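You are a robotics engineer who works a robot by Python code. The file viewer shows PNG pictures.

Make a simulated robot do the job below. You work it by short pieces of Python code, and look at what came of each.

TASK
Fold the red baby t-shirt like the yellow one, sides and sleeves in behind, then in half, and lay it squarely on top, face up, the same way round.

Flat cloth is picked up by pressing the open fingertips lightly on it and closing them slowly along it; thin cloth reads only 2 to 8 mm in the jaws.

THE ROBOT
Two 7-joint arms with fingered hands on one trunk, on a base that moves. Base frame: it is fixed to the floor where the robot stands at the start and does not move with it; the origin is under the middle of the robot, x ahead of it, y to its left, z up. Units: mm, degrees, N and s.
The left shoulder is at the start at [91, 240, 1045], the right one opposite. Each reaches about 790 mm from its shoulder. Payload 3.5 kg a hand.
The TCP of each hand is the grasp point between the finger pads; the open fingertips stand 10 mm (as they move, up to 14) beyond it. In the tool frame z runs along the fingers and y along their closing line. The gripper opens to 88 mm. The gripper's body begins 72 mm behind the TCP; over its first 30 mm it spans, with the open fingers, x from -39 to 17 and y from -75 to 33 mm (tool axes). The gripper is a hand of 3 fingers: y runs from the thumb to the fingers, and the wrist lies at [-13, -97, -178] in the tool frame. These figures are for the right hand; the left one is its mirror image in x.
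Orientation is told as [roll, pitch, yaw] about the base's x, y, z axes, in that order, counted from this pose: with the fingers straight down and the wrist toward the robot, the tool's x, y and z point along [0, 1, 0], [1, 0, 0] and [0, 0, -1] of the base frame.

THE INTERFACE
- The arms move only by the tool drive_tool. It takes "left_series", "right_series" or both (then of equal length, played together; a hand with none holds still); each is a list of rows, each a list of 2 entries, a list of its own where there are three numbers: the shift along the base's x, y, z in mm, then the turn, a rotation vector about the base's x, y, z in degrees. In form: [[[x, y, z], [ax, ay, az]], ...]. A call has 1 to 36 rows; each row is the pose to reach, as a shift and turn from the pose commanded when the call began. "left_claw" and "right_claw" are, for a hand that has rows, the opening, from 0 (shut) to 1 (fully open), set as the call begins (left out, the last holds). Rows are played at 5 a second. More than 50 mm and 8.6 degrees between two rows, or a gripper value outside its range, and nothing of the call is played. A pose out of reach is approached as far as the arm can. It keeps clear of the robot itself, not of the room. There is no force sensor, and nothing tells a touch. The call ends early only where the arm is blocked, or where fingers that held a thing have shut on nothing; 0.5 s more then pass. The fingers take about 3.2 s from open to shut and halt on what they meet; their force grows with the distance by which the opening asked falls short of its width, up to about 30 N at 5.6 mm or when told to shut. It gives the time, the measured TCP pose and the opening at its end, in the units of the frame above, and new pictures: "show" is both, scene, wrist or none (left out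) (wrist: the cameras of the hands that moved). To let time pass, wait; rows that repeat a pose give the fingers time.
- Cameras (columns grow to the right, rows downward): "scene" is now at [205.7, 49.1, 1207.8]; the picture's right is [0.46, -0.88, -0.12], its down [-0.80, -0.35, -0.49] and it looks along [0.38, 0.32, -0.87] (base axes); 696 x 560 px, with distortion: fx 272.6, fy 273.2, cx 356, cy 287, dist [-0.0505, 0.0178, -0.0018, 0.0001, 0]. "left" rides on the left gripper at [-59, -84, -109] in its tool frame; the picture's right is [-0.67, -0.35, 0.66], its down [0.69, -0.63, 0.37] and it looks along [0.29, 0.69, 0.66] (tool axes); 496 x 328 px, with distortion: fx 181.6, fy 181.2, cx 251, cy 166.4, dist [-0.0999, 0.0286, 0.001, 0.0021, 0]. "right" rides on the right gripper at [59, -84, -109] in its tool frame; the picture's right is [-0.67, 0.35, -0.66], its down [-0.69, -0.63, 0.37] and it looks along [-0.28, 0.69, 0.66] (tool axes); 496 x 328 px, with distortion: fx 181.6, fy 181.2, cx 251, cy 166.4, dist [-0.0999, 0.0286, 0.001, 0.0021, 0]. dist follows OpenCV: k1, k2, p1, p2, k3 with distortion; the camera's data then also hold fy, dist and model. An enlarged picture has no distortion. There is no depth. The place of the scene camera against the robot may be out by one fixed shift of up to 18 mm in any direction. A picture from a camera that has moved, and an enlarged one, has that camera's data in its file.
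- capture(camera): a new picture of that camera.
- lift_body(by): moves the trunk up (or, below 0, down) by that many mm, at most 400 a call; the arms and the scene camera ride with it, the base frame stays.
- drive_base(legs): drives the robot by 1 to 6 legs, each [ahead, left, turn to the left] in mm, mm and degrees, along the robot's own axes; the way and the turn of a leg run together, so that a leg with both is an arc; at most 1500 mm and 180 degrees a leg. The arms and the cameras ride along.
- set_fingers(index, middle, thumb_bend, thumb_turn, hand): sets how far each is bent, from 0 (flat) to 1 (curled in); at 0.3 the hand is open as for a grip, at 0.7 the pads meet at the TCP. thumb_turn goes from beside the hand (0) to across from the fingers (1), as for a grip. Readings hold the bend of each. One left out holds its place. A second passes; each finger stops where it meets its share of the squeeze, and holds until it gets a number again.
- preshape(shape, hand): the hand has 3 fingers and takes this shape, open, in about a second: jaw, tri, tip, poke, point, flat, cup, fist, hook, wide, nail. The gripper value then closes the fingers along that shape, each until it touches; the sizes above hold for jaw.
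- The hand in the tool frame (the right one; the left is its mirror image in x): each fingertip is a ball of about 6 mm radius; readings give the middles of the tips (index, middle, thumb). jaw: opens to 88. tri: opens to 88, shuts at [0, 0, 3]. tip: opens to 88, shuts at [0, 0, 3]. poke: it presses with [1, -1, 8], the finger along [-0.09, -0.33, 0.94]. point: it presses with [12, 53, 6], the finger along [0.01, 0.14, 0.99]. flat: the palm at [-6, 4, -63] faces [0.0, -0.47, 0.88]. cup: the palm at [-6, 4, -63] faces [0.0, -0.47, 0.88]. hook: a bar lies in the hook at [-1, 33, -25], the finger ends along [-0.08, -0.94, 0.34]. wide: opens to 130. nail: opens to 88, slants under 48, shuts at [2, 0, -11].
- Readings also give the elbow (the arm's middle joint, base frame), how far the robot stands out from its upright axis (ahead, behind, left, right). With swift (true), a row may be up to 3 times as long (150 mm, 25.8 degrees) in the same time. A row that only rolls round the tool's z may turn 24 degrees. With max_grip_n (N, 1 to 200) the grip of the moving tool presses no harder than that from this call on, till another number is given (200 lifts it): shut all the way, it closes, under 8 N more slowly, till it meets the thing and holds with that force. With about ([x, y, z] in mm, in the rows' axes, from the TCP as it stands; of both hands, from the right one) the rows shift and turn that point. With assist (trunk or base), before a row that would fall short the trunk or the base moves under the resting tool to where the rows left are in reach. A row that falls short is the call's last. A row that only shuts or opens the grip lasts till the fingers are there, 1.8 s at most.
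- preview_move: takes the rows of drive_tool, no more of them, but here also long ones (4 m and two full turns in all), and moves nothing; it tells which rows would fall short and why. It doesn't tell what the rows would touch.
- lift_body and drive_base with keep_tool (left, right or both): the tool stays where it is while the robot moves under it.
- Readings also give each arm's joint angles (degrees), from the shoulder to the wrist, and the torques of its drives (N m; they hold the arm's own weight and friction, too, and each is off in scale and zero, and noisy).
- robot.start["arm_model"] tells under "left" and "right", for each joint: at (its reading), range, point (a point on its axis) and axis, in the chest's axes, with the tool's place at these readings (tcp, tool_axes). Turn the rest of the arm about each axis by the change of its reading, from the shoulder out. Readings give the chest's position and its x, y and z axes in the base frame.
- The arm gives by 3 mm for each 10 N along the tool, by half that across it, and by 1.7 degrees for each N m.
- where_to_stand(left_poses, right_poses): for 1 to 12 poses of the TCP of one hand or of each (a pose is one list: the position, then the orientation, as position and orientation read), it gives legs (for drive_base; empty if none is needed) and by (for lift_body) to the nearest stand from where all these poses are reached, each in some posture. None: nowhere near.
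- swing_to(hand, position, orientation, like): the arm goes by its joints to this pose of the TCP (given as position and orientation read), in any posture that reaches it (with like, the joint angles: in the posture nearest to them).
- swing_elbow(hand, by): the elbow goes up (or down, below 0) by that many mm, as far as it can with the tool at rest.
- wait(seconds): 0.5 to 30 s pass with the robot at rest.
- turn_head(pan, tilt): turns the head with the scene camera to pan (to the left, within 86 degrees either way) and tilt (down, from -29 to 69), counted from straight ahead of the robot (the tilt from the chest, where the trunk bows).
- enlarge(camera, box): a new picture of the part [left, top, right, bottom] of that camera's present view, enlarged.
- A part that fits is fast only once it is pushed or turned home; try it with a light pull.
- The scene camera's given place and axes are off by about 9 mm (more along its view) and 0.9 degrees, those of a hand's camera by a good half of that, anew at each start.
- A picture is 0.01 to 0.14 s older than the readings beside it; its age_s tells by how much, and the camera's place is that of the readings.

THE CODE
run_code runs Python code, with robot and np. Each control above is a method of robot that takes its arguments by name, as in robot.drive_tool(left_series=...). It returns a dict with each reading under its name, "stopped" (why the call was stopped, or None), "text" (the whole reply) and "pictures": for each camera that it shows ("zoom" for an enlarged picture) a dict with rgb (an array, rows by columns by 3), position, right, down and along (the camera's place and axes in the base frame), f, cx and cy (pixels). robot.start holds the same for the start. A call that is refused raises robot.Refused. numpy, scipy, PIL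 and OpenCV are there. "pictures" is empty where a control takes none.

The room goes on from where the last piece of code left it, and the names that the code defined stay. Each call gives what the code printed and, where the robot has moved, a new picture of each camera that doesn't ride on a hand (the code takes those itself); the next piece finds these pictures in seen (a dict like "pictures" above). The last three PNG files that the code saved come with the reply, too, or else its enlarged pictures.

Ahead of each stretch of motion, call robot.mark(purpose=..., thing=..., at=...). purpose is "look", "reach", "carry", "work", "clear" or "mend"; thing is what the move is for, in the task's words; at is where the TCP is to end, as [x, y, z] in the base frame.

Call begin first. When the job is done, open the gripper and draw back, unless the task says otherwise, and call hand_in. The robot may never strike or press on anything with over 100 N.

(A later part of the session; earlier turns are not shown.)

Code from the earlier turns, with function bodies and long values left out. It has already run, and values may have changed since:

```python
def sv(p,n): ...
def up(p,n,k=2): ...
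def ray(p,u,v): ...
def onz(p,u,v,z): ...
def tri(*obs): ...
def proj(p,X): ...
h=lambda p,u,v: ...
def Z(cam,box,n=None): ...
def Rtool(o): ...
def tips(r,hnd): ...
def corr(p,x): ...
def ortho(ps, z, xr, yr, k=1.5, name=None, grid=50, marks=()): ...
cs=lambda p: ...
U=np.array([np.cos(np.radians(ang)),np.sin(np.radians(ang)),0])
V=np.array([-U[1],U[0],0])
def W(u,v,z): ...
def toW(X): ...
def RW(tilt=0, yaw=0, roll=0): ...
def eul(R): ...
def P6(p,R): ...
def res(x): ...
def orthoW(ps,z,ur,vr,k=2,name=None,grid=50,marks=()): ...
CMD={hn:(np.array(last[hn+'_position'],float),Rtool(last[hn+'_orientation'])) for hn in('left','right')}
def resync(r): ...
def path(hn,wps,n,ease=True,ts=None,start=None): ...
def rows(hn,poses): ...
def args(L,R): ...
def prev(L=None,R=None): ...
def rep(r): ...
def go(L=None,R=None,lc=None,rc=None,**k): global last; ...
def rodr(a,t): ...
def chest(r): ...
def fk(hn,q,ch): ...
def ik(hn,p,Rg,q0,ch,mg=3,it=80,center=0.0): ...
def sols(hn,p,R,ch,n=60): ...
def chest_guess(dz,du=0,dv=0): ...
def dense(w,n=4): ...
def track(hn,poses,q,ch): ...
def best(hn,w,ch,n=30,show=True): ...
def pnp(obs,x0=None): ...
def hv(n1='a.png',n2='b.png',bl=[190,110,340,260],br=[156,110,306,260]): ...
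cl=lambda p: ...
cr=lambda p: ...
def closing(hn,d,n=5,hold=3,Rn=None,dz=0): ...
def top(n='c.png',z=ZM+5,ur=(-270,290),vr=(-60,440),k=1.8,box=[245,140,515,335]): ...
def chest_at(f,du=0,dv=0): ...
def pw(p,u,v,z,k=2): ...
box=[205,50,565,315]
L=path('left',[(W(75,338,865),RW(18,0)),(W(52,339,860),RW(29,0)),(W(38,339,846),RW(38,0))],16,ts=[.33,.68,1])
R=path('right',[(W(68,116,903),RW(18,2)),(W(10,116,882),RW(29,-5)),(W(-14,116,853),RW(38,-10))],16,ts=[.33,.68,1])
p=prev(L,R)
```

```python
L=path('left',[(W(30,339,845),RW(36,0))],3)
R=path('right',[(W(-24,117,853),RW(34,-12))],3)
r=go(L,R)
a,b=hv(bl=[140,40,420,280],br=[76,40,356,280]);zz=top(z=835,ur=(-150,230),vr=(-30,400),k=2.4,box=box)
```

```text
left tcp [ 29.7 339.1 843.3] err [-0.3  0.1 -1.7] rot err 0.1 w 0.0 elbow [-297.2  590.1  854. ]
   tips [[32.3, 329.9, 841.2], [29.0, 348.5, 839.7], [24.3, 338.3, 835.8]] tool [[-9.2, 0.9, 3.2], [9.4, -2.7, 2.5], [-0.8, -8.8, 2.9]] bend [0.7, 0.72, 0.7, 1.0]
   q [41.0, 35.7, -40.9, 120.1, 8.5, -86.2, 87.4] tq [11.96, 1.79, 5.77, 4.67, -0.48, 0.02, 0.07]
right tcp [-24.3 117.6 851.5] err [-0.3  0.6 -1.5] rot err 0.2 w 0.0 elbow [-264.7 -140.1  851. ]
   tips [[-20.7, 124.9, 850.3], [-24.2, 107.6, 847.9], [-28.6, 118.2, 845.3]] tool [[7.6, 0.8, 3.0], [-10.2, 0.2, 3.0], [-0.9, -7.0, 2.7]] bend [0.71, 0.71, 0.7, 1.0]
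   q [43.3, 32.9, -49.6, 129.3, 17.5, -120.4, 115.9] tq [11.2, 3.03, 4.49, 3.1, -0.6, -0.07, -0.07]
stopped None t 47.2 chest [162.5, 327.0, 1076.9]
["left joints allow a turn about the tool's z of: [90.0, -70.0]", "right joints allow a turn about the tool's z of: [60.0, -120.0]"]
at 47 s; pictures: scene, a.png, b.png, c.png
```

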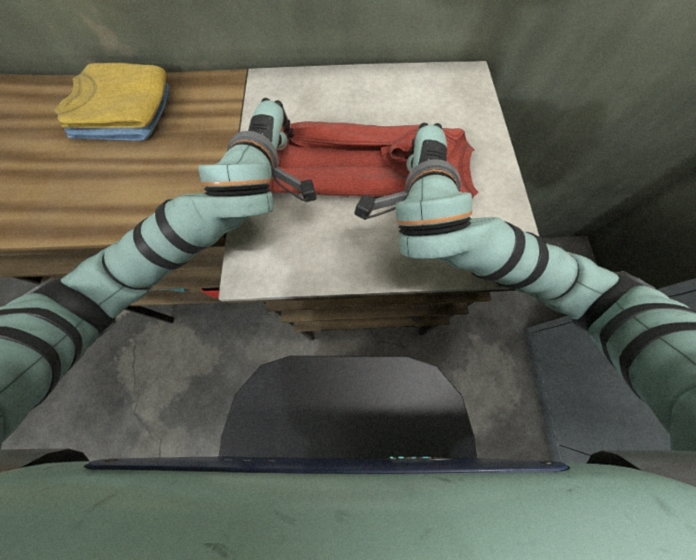

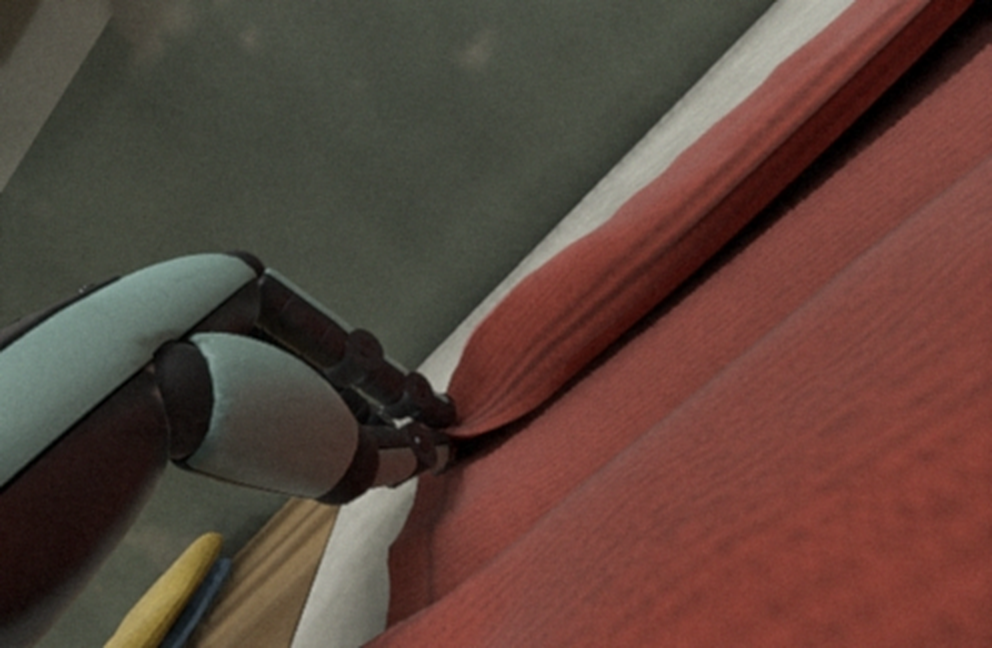

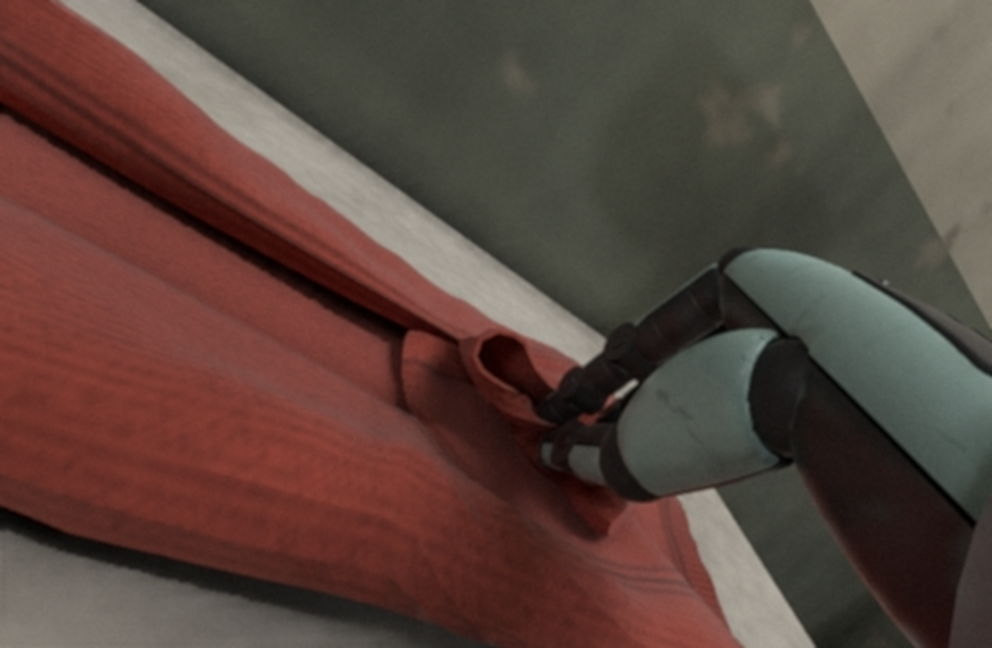

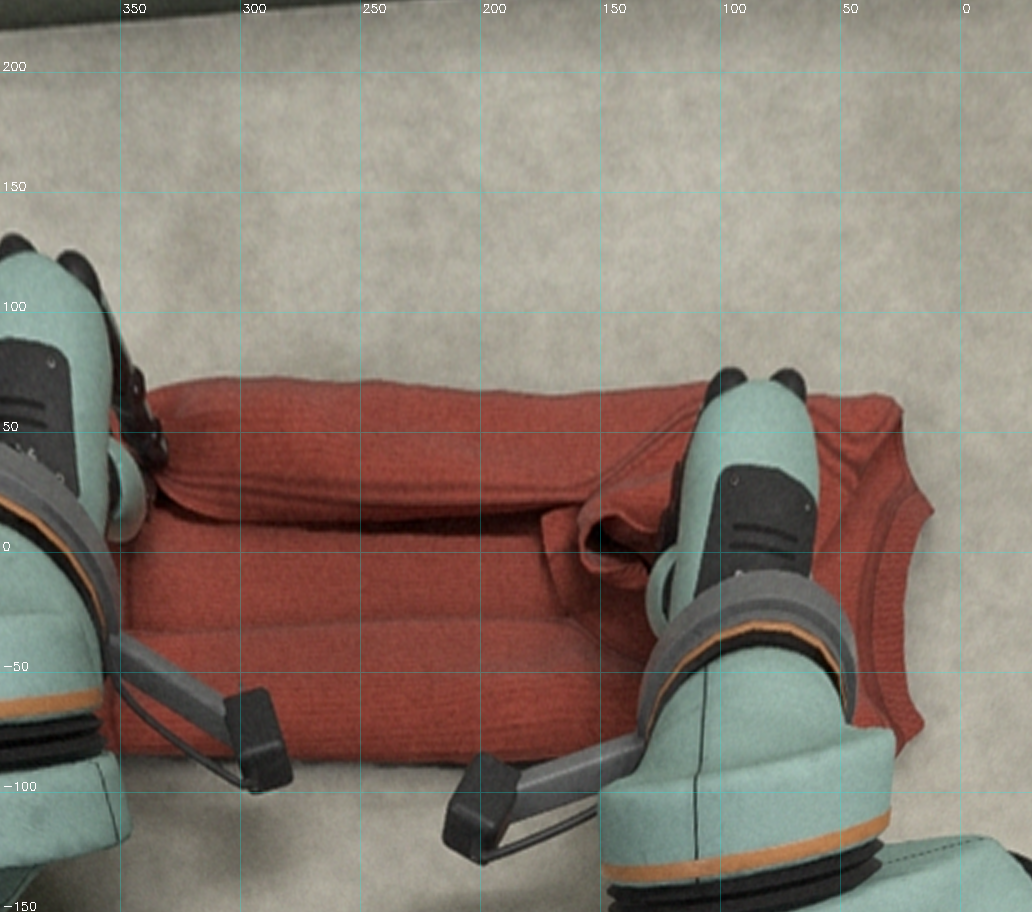

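```python
robot.mark(purpose='clear',thing='far side and sleeve of the red t-shirt',at=[float(a) for a in W(-75,115,890)])
r=robot.swing_elbow(hand='right',by=80);last=r;rep(r)
L=path('left',[(W(28,339,848),RW(32,0)),(W(20,339,849),RW(22,0)),(W(-2,339,852),RW(10,0)),(W(-12,335,890),RW(2,-6))],17,ts=[.28,.46,.72,1],ease=False)
R=path('right',[(W(-27,117,857),RW(29,-12)),(W(-38,116,857),RW(18,-10)),(W(-78,114,856),RW(2,-6)),(W(-88,108,895),RW(0,4))],17,ts=[.28,.46,.76,1],ease=False)
p=prev(L,R)
if 'every row is in reach' in p['text']:
    r=go(L,R,lc=.25,rc=.25)
    a,b=hv(bl=[140,0,496,288],br=[0,0,356,288]);zz=top(z=832,ur=(-150,230),vr=(-30,400),k=2.4,box=box)
```

```text
left tcp [ 29.8 339.2 843.6] err [-0.2  0.2 -1.4] rot err 0.1 w 0.0 elbow [-297.2  590.1  854. ]
   tips [[32.4, 330.0, 841.5], [29.1, 348.6, 840.0], [24.4, 338.4, 836.1]] tool [[-9.2, 0.9, 3.2], [9.4, -2.7, 2.5], [-0.8, -8.8, 2.9]] bend [0.7, 0.72, 0.7, 1.0]
   q [41.0, 35.7, -40.9, 120.1, 8.6, -86.2, 87.4] tq [11.8, 2.44, 5.66, 4.89, -0.51, 0.0, 0.11]
right tcp [-24.2 117.5 852.3] err [-0.2  0.5 -0.7] rot err 0.1 w 0.0 elbow [-209.8 -161.4  925. ]
   tips [[-20.6, 124.8, 851.1], [-24.1, 107.5, 848.7], [-28.5, 118.1, 846.1]] tool [[7.6, 0.8, 3.0], [-10.2, 0.2, 3.0], [-0.9, -7.0, 2.7]] bend [0.71, 0.71, 0.7, 1.0]
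   q [59.6, 43.1, -66.3, 129.9, 34.6, -130.8, 141.5] tq [12.46, 4.39, 5.61, 3.07, -0.62, -0.21, -0.08]
stopped None t 48.2 chest [162.7, 327.0, 1076.9]
every row is in reach
left fingertips at the last pose, as now bent (base frame): [[659.0, 279.0, 886.0], [663.0, 298.0, 886.0], [654.0, 290.0, 886.0]]
right fingertips at the last pose, as now bent (base frame): [[519.0, 105.0, 891.0], [513.0, 88.0, 891.0], [509.0, 99.0, 891.0]]
left tcp [-11.4 334.9 888.8] err [ 0.6 -0.1 -1.2] rot err 0.3 w 23.8 elbow [-237.2  538.8  879. ]
   tips [[5.9, 328.3, 885.9], [6.5, 342.2, 886.2], [-29.5, 337.3, 886.3]] tool [[-4.9, 17.7, 3.5], [9.0, 16.9, 3.3], [0.5, -18.4, 1.9]] bend [0.6, 0.6, 0.59, 1.0]
   q [53.2, 26.5, -21.9, 119.2, 74.2, -136.4, 90.2] tq [15.25, 2.37, 5.28, 3.21, -0.24, 0.16, 0.02]
right tcp [-87.6 107.8 893.8] err [ 0.4 -0.2 -1.2] rot err 0.2 w 21.8 elbow [-196.  -176.8  964. ]
   tips [[-70.8, 113.7, 890.1], [-69.7, 100.7, 890.2], [-105.5, 107.2, 891.2]] tool [[4.8, 17.1, 3.6], [-8.3, 17.3, 3.5], [0.6, -17.9, 2.7]] bend [0.6, 0.6, 0.6, 1.0]
   q [63.8, 47.3, -41.7, 136.3, 95.4, -139.7, 129.1] tq [14.19, 6.81, 5.27, 1.83, -0.38, -0.17, -0.05]
stopped None t 52.1 chest [162.9, 326.3, 1076.9]
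["left joints allow a turn about the tool's z of: [140.0, -20.0]", "right joints allow a turn about the tool's z of: [20.0, -150.0]"]
at 52 s; pictures: scene, a.png, b.png, c.png
```

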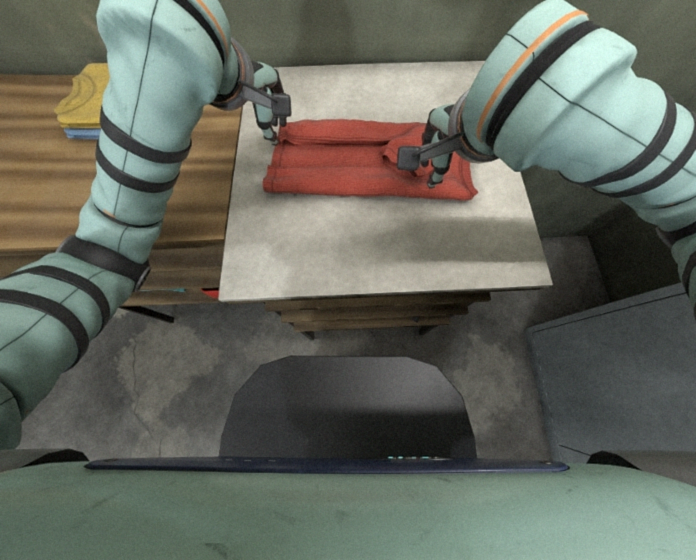

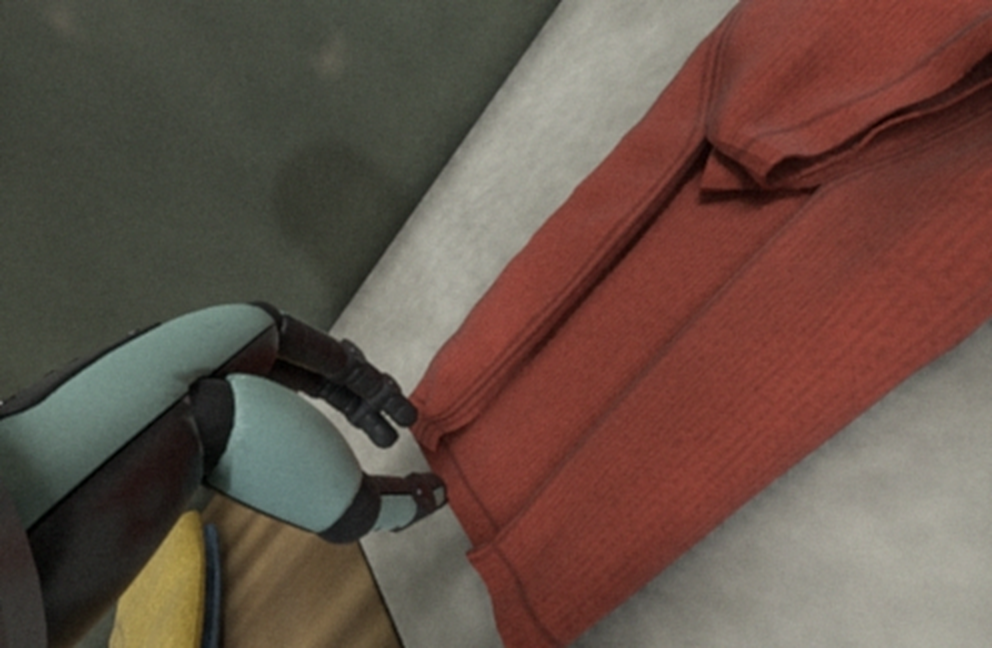

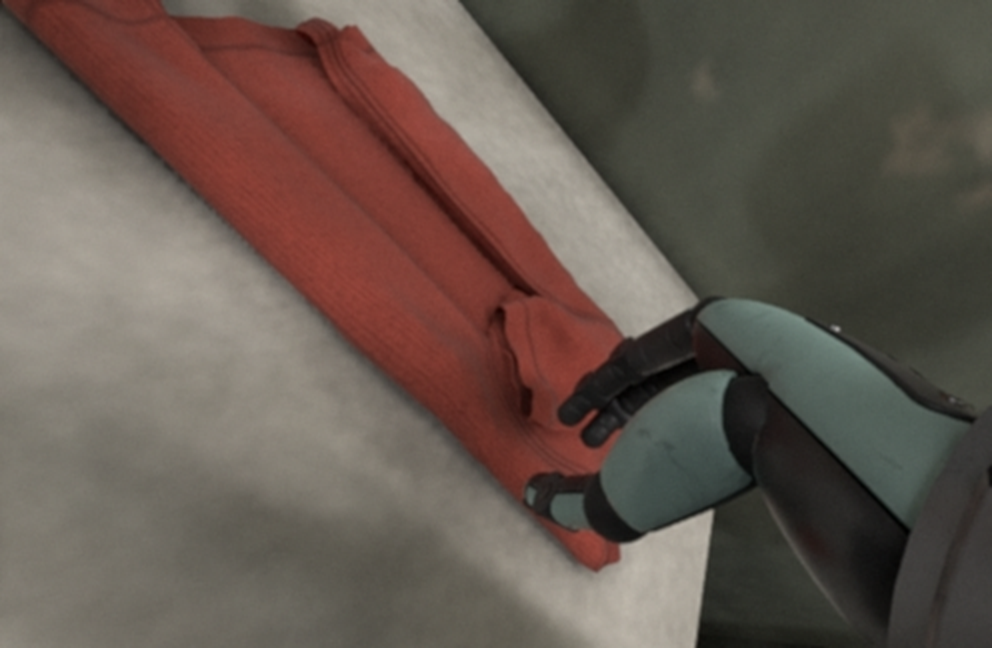

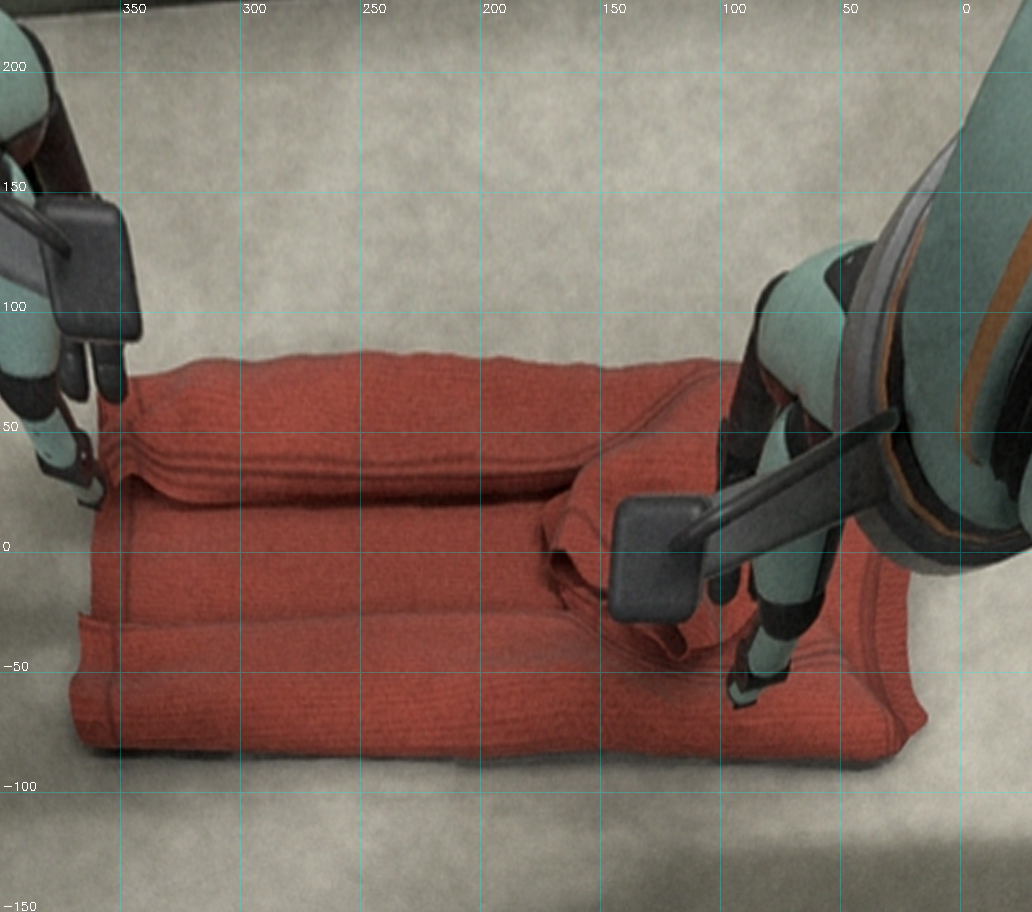

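```python
ch=chest(last)
print('corner pts',toW(tri((cr(b),598/2,570/2),(cs(zz),*proj(cs(zz),W(-89,35,832))[0]))[0]))
for yw in(-85,-75,-65):
  for du,dv in((0,0),(0,-40),(0,-70)):
    c2=(ch[0]+du*U+dv*V,ch[1])
    w=[CMD['left'],(W(48,40,880),RW(0,yw)),(W(48,40,830),RW(0,yw)),(W(52,192,950),RW(0,-85,-15)),(W(58,335,855),RW(0,-88,-38))]
    Q,E,El=track('left',dense(w),last['left_joint angles'],c2)
    print('L',yw,dv,E.max().round(1),len(Q),Q[min(8,len(Q)-1)].round(),Q[-1].round(),El[:,2].min().round())
for dv in(0,-40,-70):
    c2=(ch[0]+dv*V,ch[1])
    w=[CMD['right'],(W(-70,30,880),RW(0,85)),(W(-70,30,830),RW(0,85)),(W(-66,192,950),RW(0,85,-20)),(W(-62,335,855),RW(0,88,-45))]
    Q,E,El=track('right',dense(w),last['right_joint angles'],c2)
    print('R',dv,E.max().round(1),len(Q),Q[min(8,len(Q)-1)].round(),Q[-1].round(),El[:,2].min().round())
for yw in (-80,-70):
    _=prev([(W(48,40,880),RW(0,yw)),(W(48,40,830),RW(0,yw)),(W(52,192,950),RW(0,-85,-15)),(W(58,335,855),RW(0,-88,-38))],w[1:])
```

```text
corner pts [-86.9  33.4 834.9]
L -85 0 0.2 17 [ 95.  -8. -33.  21.  93. -77. -31.] [  58.   25.   -3.   59.  133. -107.  -41.] 893.0
L -85 -40 0.1 17 [ 85.   1. -35.  42.  93. -84. -20.] [  58.   28.   -1.   55.  137. -112.  -41.] 892.0
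L -85 -70 0.1 17 [ 81.   6. -35.  50.  94. -88. -17.] [  59.   30.    0.   51.  141. -117.  -41.] 892.0
L -75 0 0.1 17 [ 89.  -3. -40.  37.  87. -74. -11.] [  58.   26.   -4.   59.  134. -105.  -42.] 893.0
L -75 -40 0.1 17 [ 82.   4. -39.  51.  87. -80.  -6.] [  58.   29.   -2.   55.  138. -111.  -42.] 892.0
L -75 -70 0.1 17 [ 79.   8. -38.  58.  87. -84.  -4.] [  59.   31.   -0.   51.  141. -116.  -42.] 892.0
L -65 0 0.1 17 [ 87.  -0. -45.  46.  80. -72.   6.] [  58.   26.   -5.   59.  134. -105.  -43.] 893.0
L -65 -40 0.1 17 [ 81.   6. -42.  58.  80. -77.   9.] [  58.   29.   -3.   55.  138. -111.  -42.] 892.0
L -65 -70 0.1 17 [ 77.  10. -40.  64.  80. -81.  10.] [  59.   31.   -1.   51.  141. -116.  -42.] 892.0
R 0 0.1 17 [ 43.  58. -24. 111. 117. -91. -11.] [ 106.   -2.  -75.   47.  123. -115.   21.] 942.0
R -40 1.4 17 [ 49.  56. -30. 112. 113. -88.  -7.] [ 112.  -20.  -75.   14.  123. -112.    5.] 942.0
R -70 37.9 17 [ 53.  53. -35. 112. 110. -86.  -3.] [ 113.  -20.  -54.    5.  101. -111.    2.] 943.0
every row is in reach
left fingertips at the last pose, as now bent (base frame): [[719.0, 252.0, 862.0], [732.0, 248.0, 862.0], [731.0, 278.0, 841.0]]
right fingertips at the last pose, as now bent (base frame): [[613.0, 315.0, 839.0], [627.0, 311.0, 840.0], [609.0, 291.0, 864.0]]
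every row is in reach
left fingertips at the last pose, as now bent (base frame): [[719.0, 252.0, 862.0], [732.0, 248.0, 862.0], [731.0, 278.0, 841.0]]
right fingertips at the last pose, as now bent (base frame): [[613.0, 315.0, 839.0], [627.0, 311.0, 840.0], [609.0, 291.0, 864.0]]
at 52 s; pictures: scene
```

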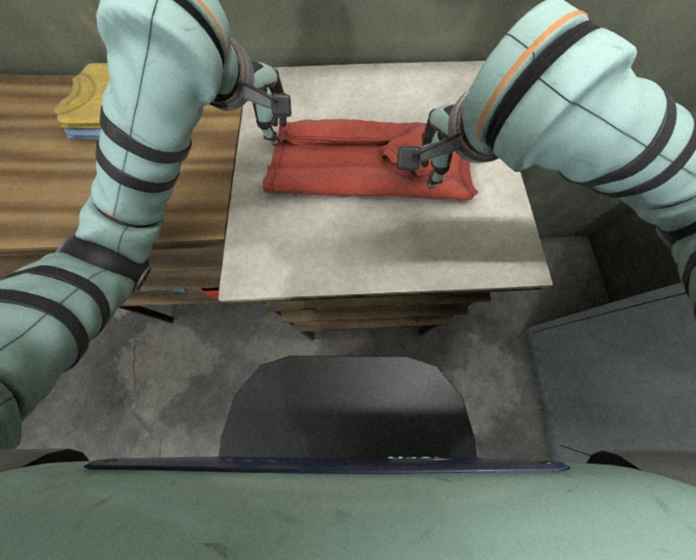

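```python
robot.mark(purpose='reach',thing='shoulder corners of the red t-shirt',at=[float(a) for a in W(-70,30,860)])
L=path('left',[(W(32,180,895),RW(0,-48)),(W(47,40,866),RW(0,-76))],16,ts=[.55,1])
R=path('right',[(W(-78,50,890),RW(0,56)),(W(-71,32,864),RW(0,80))],16,ts=[.55,1])
p=prev(L,R)
if 'every row is in reach' in p['text']:
    r=go(L,R,lc=.4,rc=.4)
    a,b=hv(bl=[160,80,400,280],br=[96,80,336,280]);zz=Z('scene',[380,90,520,220],'c.png')
```

```text
every row is in reach
left fingertips at the last pose, as now bent (base frame): [[615.0, -27.0, 862.0], [629.0, -28.0, 862.0], [623.0, 8.0, 863.0]]
right fingertips at the last pose, as now bent (base frame): [[511.0, 38.0, 859.0], [523.0, 32.0, 860.0], [499.0, 5.0, 860.0]]
left tcp [ 46.7  40.1 864.4] err [-0.3  0.1 -1.6] rot err 0.2 w 35.6 elbow [-173.   336.7 1005. ]
   tips [[47.0, 16.6, 862.3], [61.1, 19.9, 861.7], [41.1, 63.4, 862.5]] tool [[-5.4, 22.9, 2.2], [9.1, 23.1, 2.8], [0.2, -24.0, 1.8]] bend [0.54, 0.55, 0.53, 1.0]
   q [89.5, -2.3, -35.0, 43.0, 85.6, -81.7, -5.9] tq [20.69, 1.15, 4.06, 4.59, 0.26, 0.39, 0.1]
right tcp [-70.9  31.7 862.5] err [ 0.1 -0.3 -1.5] rot err 0.1 w 33.4 elbow [-275.5 -204.1  888. ]
   tips [[-71.2, 55.6, 858.3], [-58.5, 53.0, 859.4], [-75.3, 8.0, 859.8]] tool [[4.4, 23.4, 4.2], [-8.5, 23.1, 3.1], [0.2, -24.2, 2.7]] bend [0.54, 0.54, 0.55, 1.0]
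   q [40.1, 43.7, -6.3, 115.1, 119.2, -117.1, 8.7] tq [12.64, 9.75, 4.65, 2.74, 0.27, 0.34, -0.13]
stopped None t 56.4 chest [162.9, 325.1, 1076.8]
["left joints allow a turn about the tool's z of: [10.0, -60.0]", "right joints allow a turn about the tool's z of: [110.0, -70.0]"]
at 56 s; pictures: scene, a.png, b.png, c.png
```

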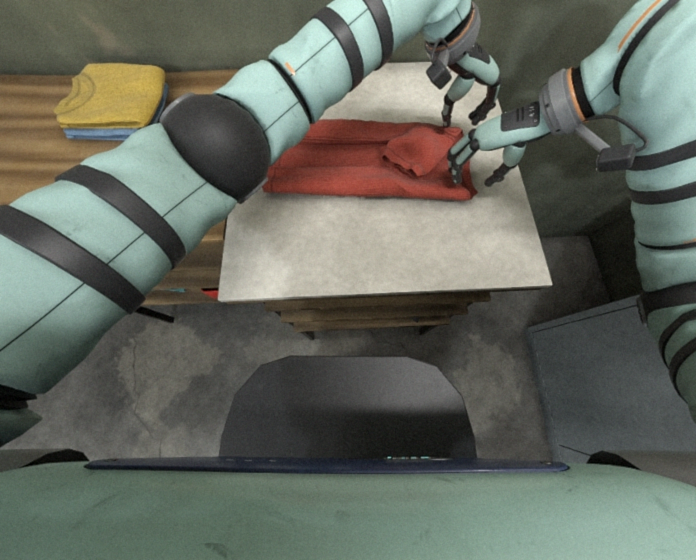

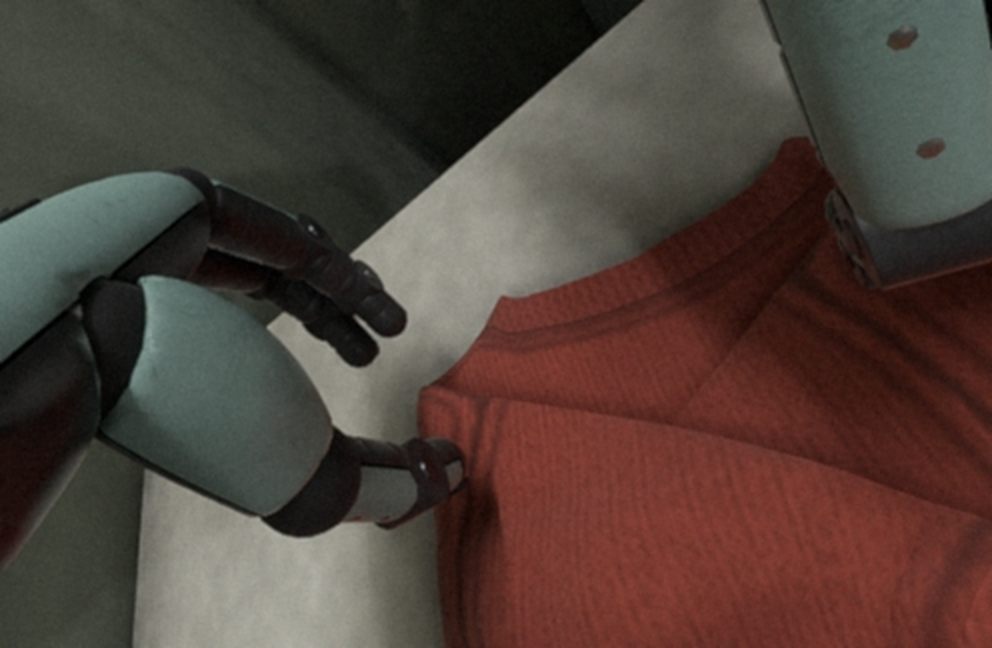

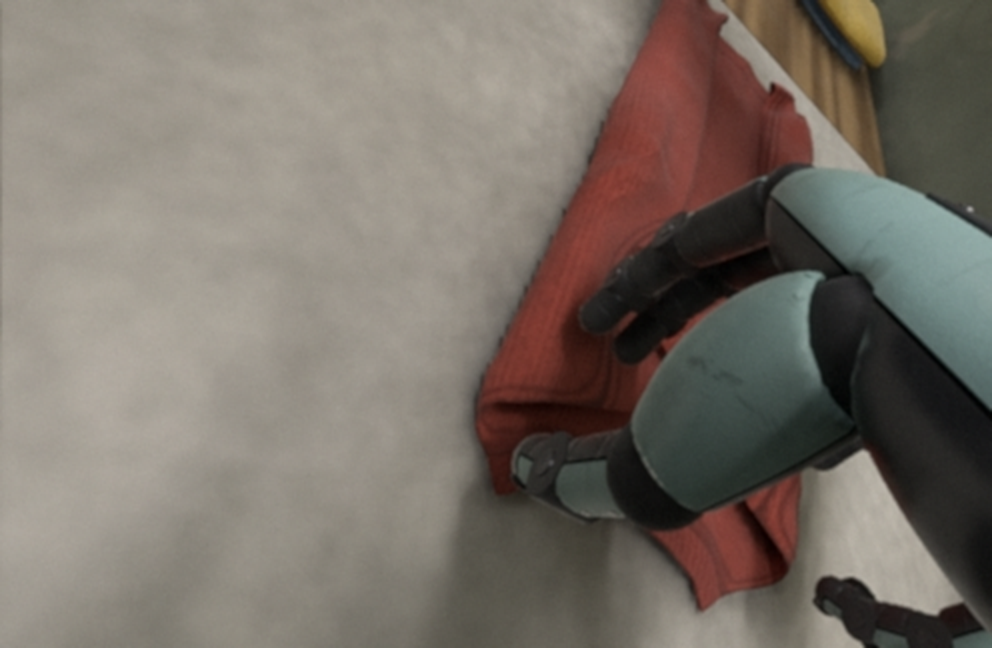

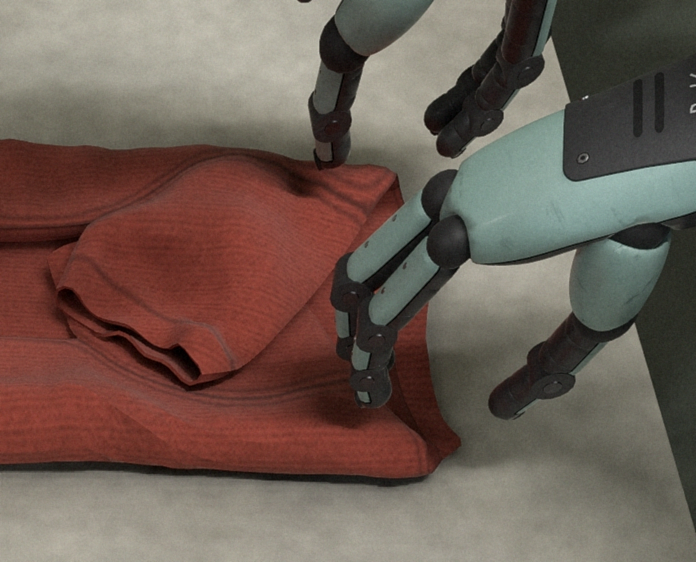

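```python
def T3(*o):
    X,e=tri(*o);return toW(X).round(1),e
A_=cl(a);B_=cr(b);Zs=cs(zz)
print('collar far',T3(h(A_,501,297),h(B_,701,610)))
print('collar near',T3(h(A_,800,137),h(B_,500,492),(Zs,460,445)))
print('far corner top',T3(h(A_,424,388),h(B_,790,565),(Zs,394,172)))
print('near corner',T3(h(B_,481,405),(Zs,430,465)))
print('cuff tip',T3(h(A_,985,515),(Zs,243,368)))
for z in(823,828,835):print(z,[pw(A_,*q,z) for q in((480,338),(460,362),(440,378),(418,410),(440,600))])
for z in(823,828):print(z,[pw(B_,*q,z) for q in((476,425),(487,465),(500,492),(530,290))])
orthoW([A_],826,(-110,110),(-30,190),4,'a.png',grid=25);orthoW([B_],826,(-110,110),(-30,190),4,'b.png',grid=25)
```

```text
collar far (array([ 28.1,   4.5, 823.4]), [1.3, 1.3])
collar near (array([-64.4,   9.7, 823.6]), [0.5, 0.5, 0.4])
far corner top (array([ 57.9,  29.7, 839.1]), [0.9, 1.1, 1.1])
near corner (array([-83.4,  26.7, 833.5]), [1.4, 1.4])
cuff tip (array([-42.3,  98.4, 838.1]), [0.5, 0.5])
823 [array([ 41.8,  13.1, 823. ]), array([ 51.9,  17.4, 823. ]), array([ 61.4,  19. , 823. ]), array([ 73.5,  25.9, 823. ]), array([ 80.,  84., 823.])]
828 [array([ 39.3,  16.2, 828. ]), array([ 49.1,  20.3, 828. ]), array([ 58.2,  21.9, 828. ]), array([ 70. ,  28.5, 828. ]), array([ 76.2,  84.7, 828. ])]
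835 [array([ 35.9,  20.6, 835. ]), array([ 45.1,  24.5, 835. ]), array([ 53.9,  26. , 835. ]), array([ 65. ,  32.3, 835. ]), array([ 71. ,  85.8, 835. ])]
823 [array([-79.7,  24.4, 823. ]), array([-71.6,  15.5, 823. ]), array([-64.5,  10.3, 823. ]), array([-81.1,  77.4, 823. ])]
828 [array([-81.7,  22.4, 828. ]), array([-73.8,  13.8, 828. ]), array([-66.9,   8.8, 828. ]), array([-83.1,  73.6, 828. ])]
at 56 s; pictures: a.png, b.png
```

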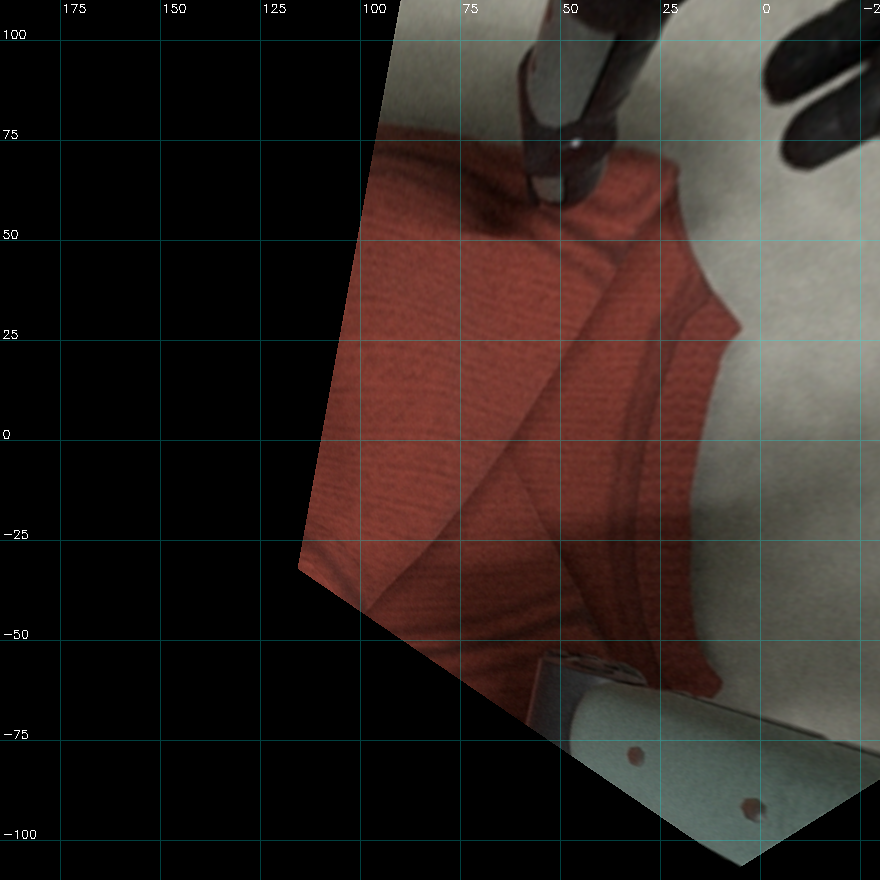

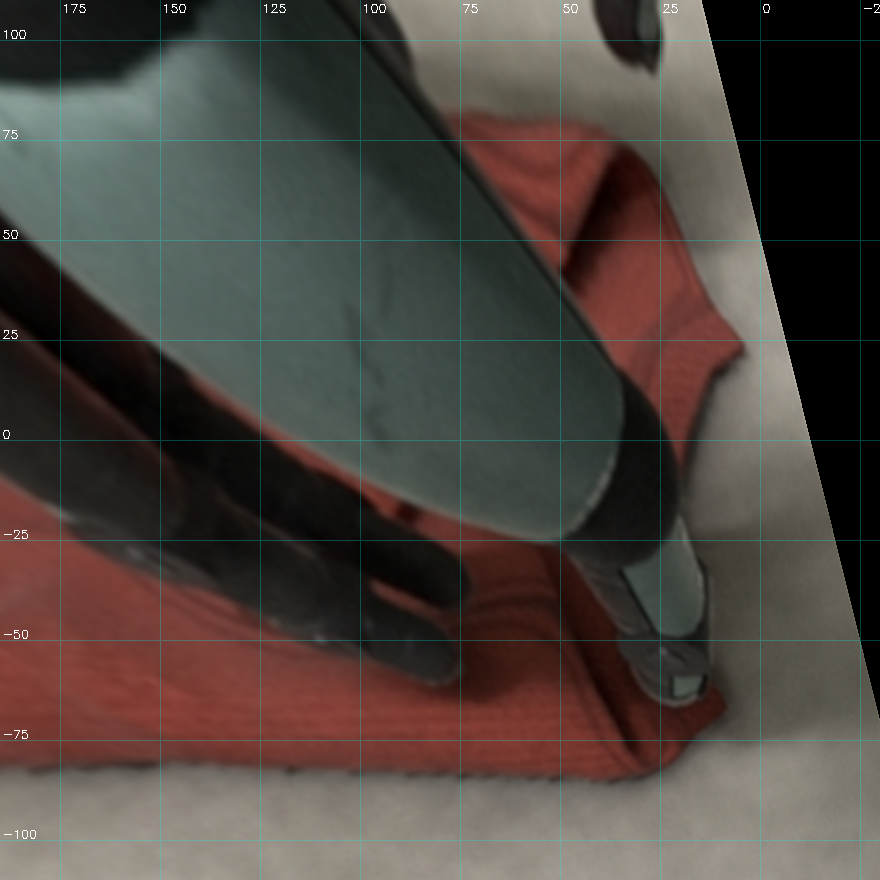

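```python
L=path('left',[(W(48,32,848),RW(0,-75,2)),(W(48,31.5,830.7),RW(0,-75,3))],6)
R=path('right',[(W(-72,31,848),RW(0,79,2)),(W(-72,30.5,830.5),RW(0,79,3))],6)
r=go(L,R)
a,b=hv('c.png','d.png')
robot.mark(purpose='work',thing='pinch shoulder corners of the red t-shirt',at=[float(a) for a in W(-68,50,830)])
r=go(closing('left',-15,n=6,Rn=RW(0,-75,0)),closing('right',19,n=6,Rn=RW(0,79,0)),lc=0,rc=0,max_grip_n=15)
a,b=hv(bl=[160,80,400,280],br=[96,80,336,280]);zz=Z('scene',[380,90,520,220],'c.png')
```

```text
left tcp [ 47.8  31.  831.3] err [-0.2 -0.5  0.6] rot err 0.4 w 36.0 elbow [-180.   314.2 1023. ]
   tips [[48.5, 7.6, 828.0], [62.6, 11.2, 827.5], [41.8, 54.3, 830.6]] tool [[-5.4, 22.9, 2.2], [9.1, 23.1, 2.8], [0.2, -24.0, 1.8]] bend [0.54, 0.55, 0.53, 1.0]
   q [94.3, -5.1, -46.2, 30.4, 92.8, -72.7, -11.9] tq [18.1, 0.95, 2.91, 2.84, 0.18, 0.17, 0.07]
right tcp [-72.4  30.4 831.4] err [-0.4 -0.1  0.9] rot err 0.2 w 33.7 elbow [-299.3 -193.3  861. ]
   tips [[-73.5, 54.1, 829.6], [-59.7, 51.6, 829.4], [-77.3, 6.8, 827.4]] tool [[5.5, 23.0, 3.1], [-8.5, 23.1, 3.1], [0.2, -24.2, 2.7]] bend [0.54, 0.55, 0.55, 1.0]
   q [34.4, 39.1, -3.6, 113.6, 114.8, -115.0, 2.3] tq [9.07, 8.2, 2.72, 2.26, -0.08, -0.04, -0.16]
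stopped None t 57.9 chest [161.6, 325.8, 1077.4]
["left joints allow a turn about the tool's z of: [0.0, -60.0]", "right joints allow a turn about the tool's z of: [100.0, -90.0]"]
left tcp [ 43.2  45.6 833. ] err [-0.9 -0.3  2.3] rot err 0.1 w 0.0 elbow [-167.1  353.6 1006. ]
   tips [[39.1, 40.3, 828.2], [53.6, 45.2, 827.7], [41.6, 55.4, 829.7]] tool [[-5.3, 4.1, 4.8], [10.0, 3.1, 5.3], [1.0, -9.8, 3.3]] bend [0.7, 0.7, 0.7, 1.0]
   q [89.9, 2.2, -50.9, 44.0, 95.0, -71.2, -6.9] tq [14.58, 1.9, 2.45, 2.05, -0.36, -0.31, 0.05]
right tcp [-69.1  48.7 831.9] err [-0.8 -0.4  1.4] rot err 0.4 w 0.0 elbow [-283.9 -182.7  863. ]
   tips [[-75.4, 49.0, 830.2], [-60.2, 48.8, 828.7], [-67.1, 47.9, 830.1]] tool [[6.2, -1.0, 1.7], [-8.8, 1.7, 3.2], [-2.2, -0.4, 1.8]] bend [0.72, 0.71, 0.7, 1.0]
   q [37.6, 37.8, -7.4, 113.8, 111.8, -116.3, 6.3] tq [9.8, 8.59, 2.04, 1.98, 0.0, -0.07, -0.05]
stopped None t 60.3 chest [161.0, 326.1, 1077.2]
["left joints allow a turn about the tool's z of: [10.0, -60.0]", "right joints allow a turn about the tool's z of: [90.0, -90.0]"]
at 61 s; pictures: scene, a.png, b.png, c.png
```

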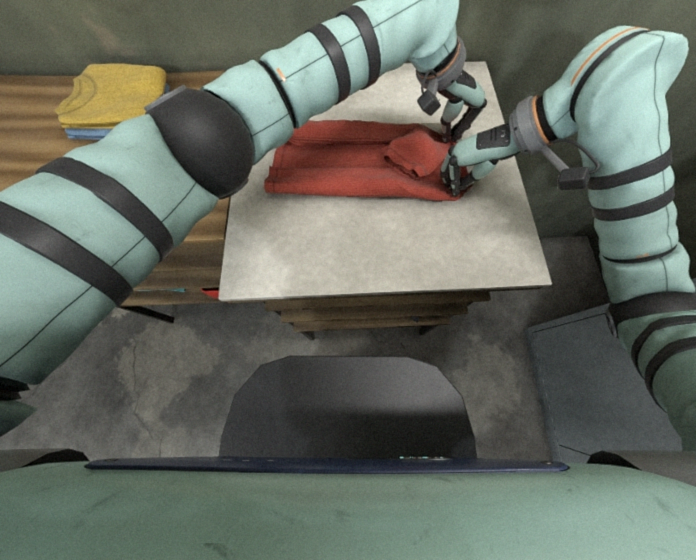

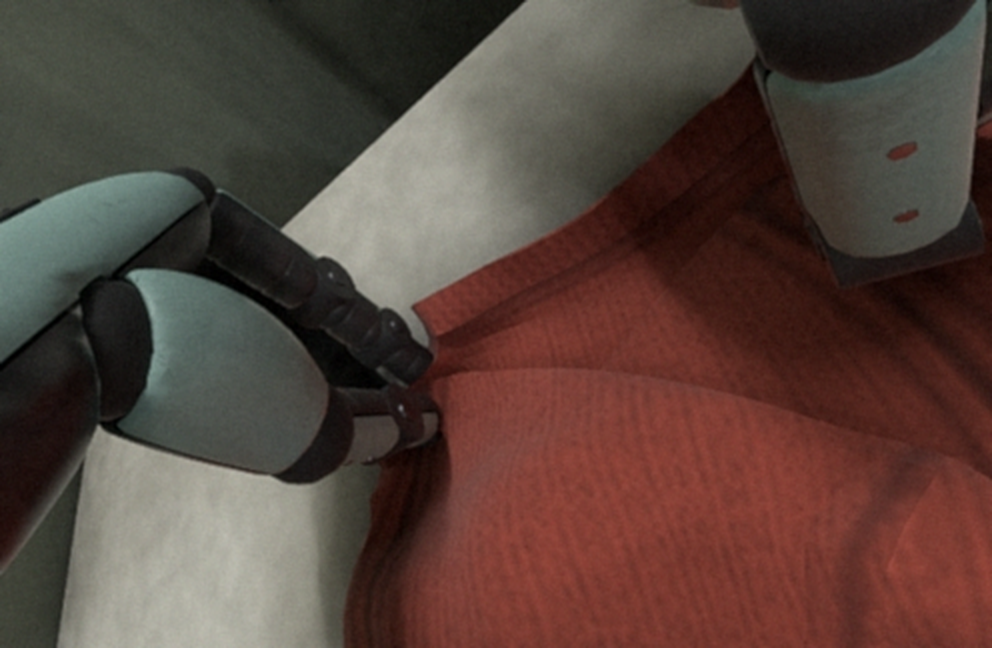

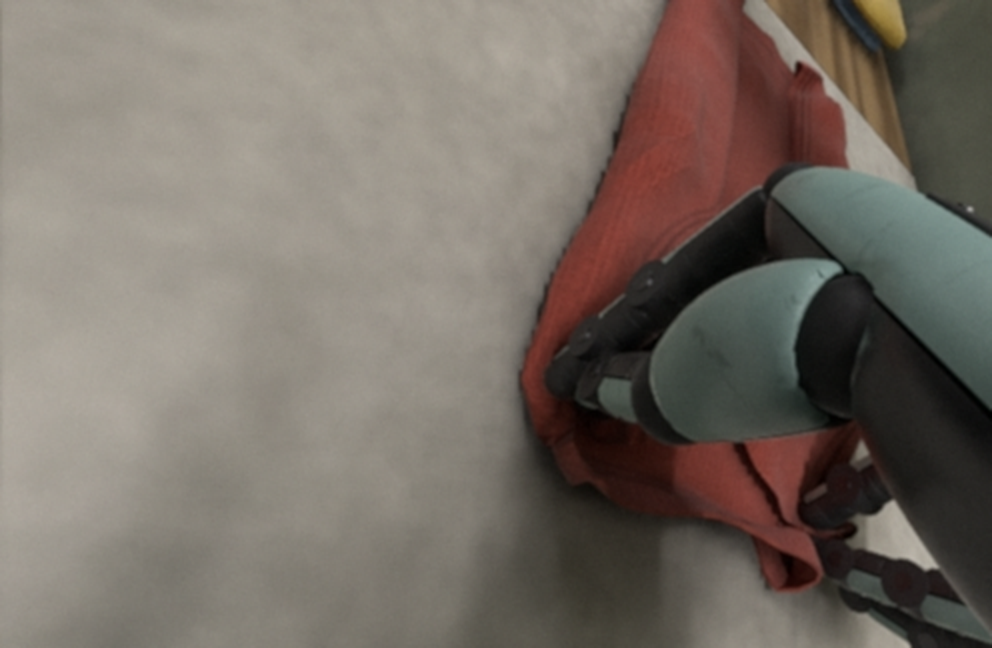

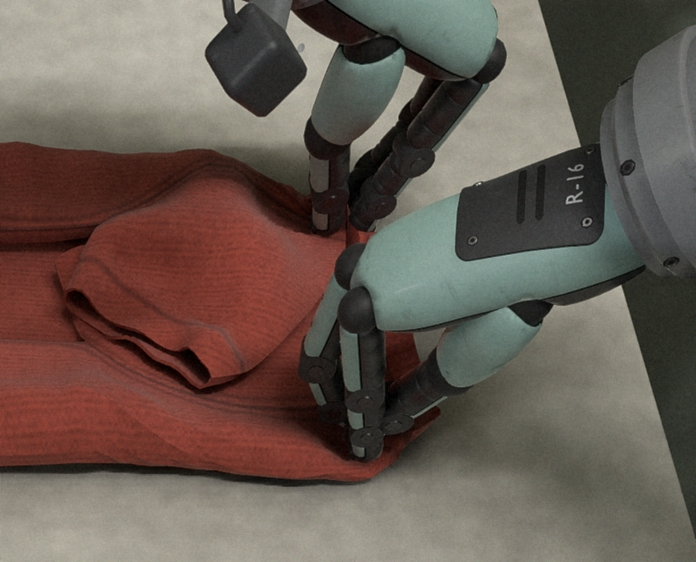

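```python
robot.mark(purpose='work',thing='fold the red t-shirt in half',at=[float(a) for a in W(-62,335,855)])
L=path('left',[(W(45,50,860),RW(0,-77,-1)),(W(47,64,888),RW(0,-80,-4))],8)
R=path('right',[(W(-68,53,860),RW(0,80,-1)),(W(-68,66,888),RW(0,82,-4))],8)
r=go(L,R)
a,b=hv(bl=[160,60,440,300],br=[96,60,376,300]);zz=Z('scene',[330,70,530,230],'c.png')
```

```text
left tcp [ 46.6  64.3 887.3] err [-0.4  0.3 -0.7] rot err 0.1 w 0.0 elbow [-156.   382.8 1017. ]
   tips [[42.2, 60.8, 883.8], [57.2, 67.3, 884.6], [45.6, 73.2, 884.2]] tool [[-4.9, 2.4, 3.7], [11.0, -1.3, 2.5], [0.6, -9.2, 2.5]] bend [0.69, 0.72, 0.7, 1.0]
   q [90.6, 8.0, -45.9, 51.7, 101.7, -77.9, -8.2] tq [20.54, 2.02, 5.52, 3.36, 0.2, 0.48, 0.09]
right tcp [-68.1  66.4 887.3] err [-0.1  0.4 -0.7] rot err 0.1 w 0.0 elbow [-237.  -189.8  914. ]
   tips [[-74.1, 67.6, 883.9], [-57.0, 67.9, 882.8], [-66.6, 66.2, 887.5]] tool [[6.1, 0.6, 3.3], [-10.8, 3.3, 4.4], [-1.6, 0.0, -0.2]] bend [0.71, 0.71, 0.73, 1.0]
   q [49.9, 43.9, -14.2, 115.2, 120.3, -119.5, 17.0] tq [14.52, 7.94, 4.81, 2.39, 0.15, 0.33, -0.03]
stopped None t 63.6 chest [163.4, 325.2, 1076.2]
["left joints allow a turn about the tool's z of: [20.0, -60.0]", "right joints allow a turn about the tool's z of: [110.0, -70.0]"]
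at 65 s; pictures: scene, a.png, b.png, c.png
```

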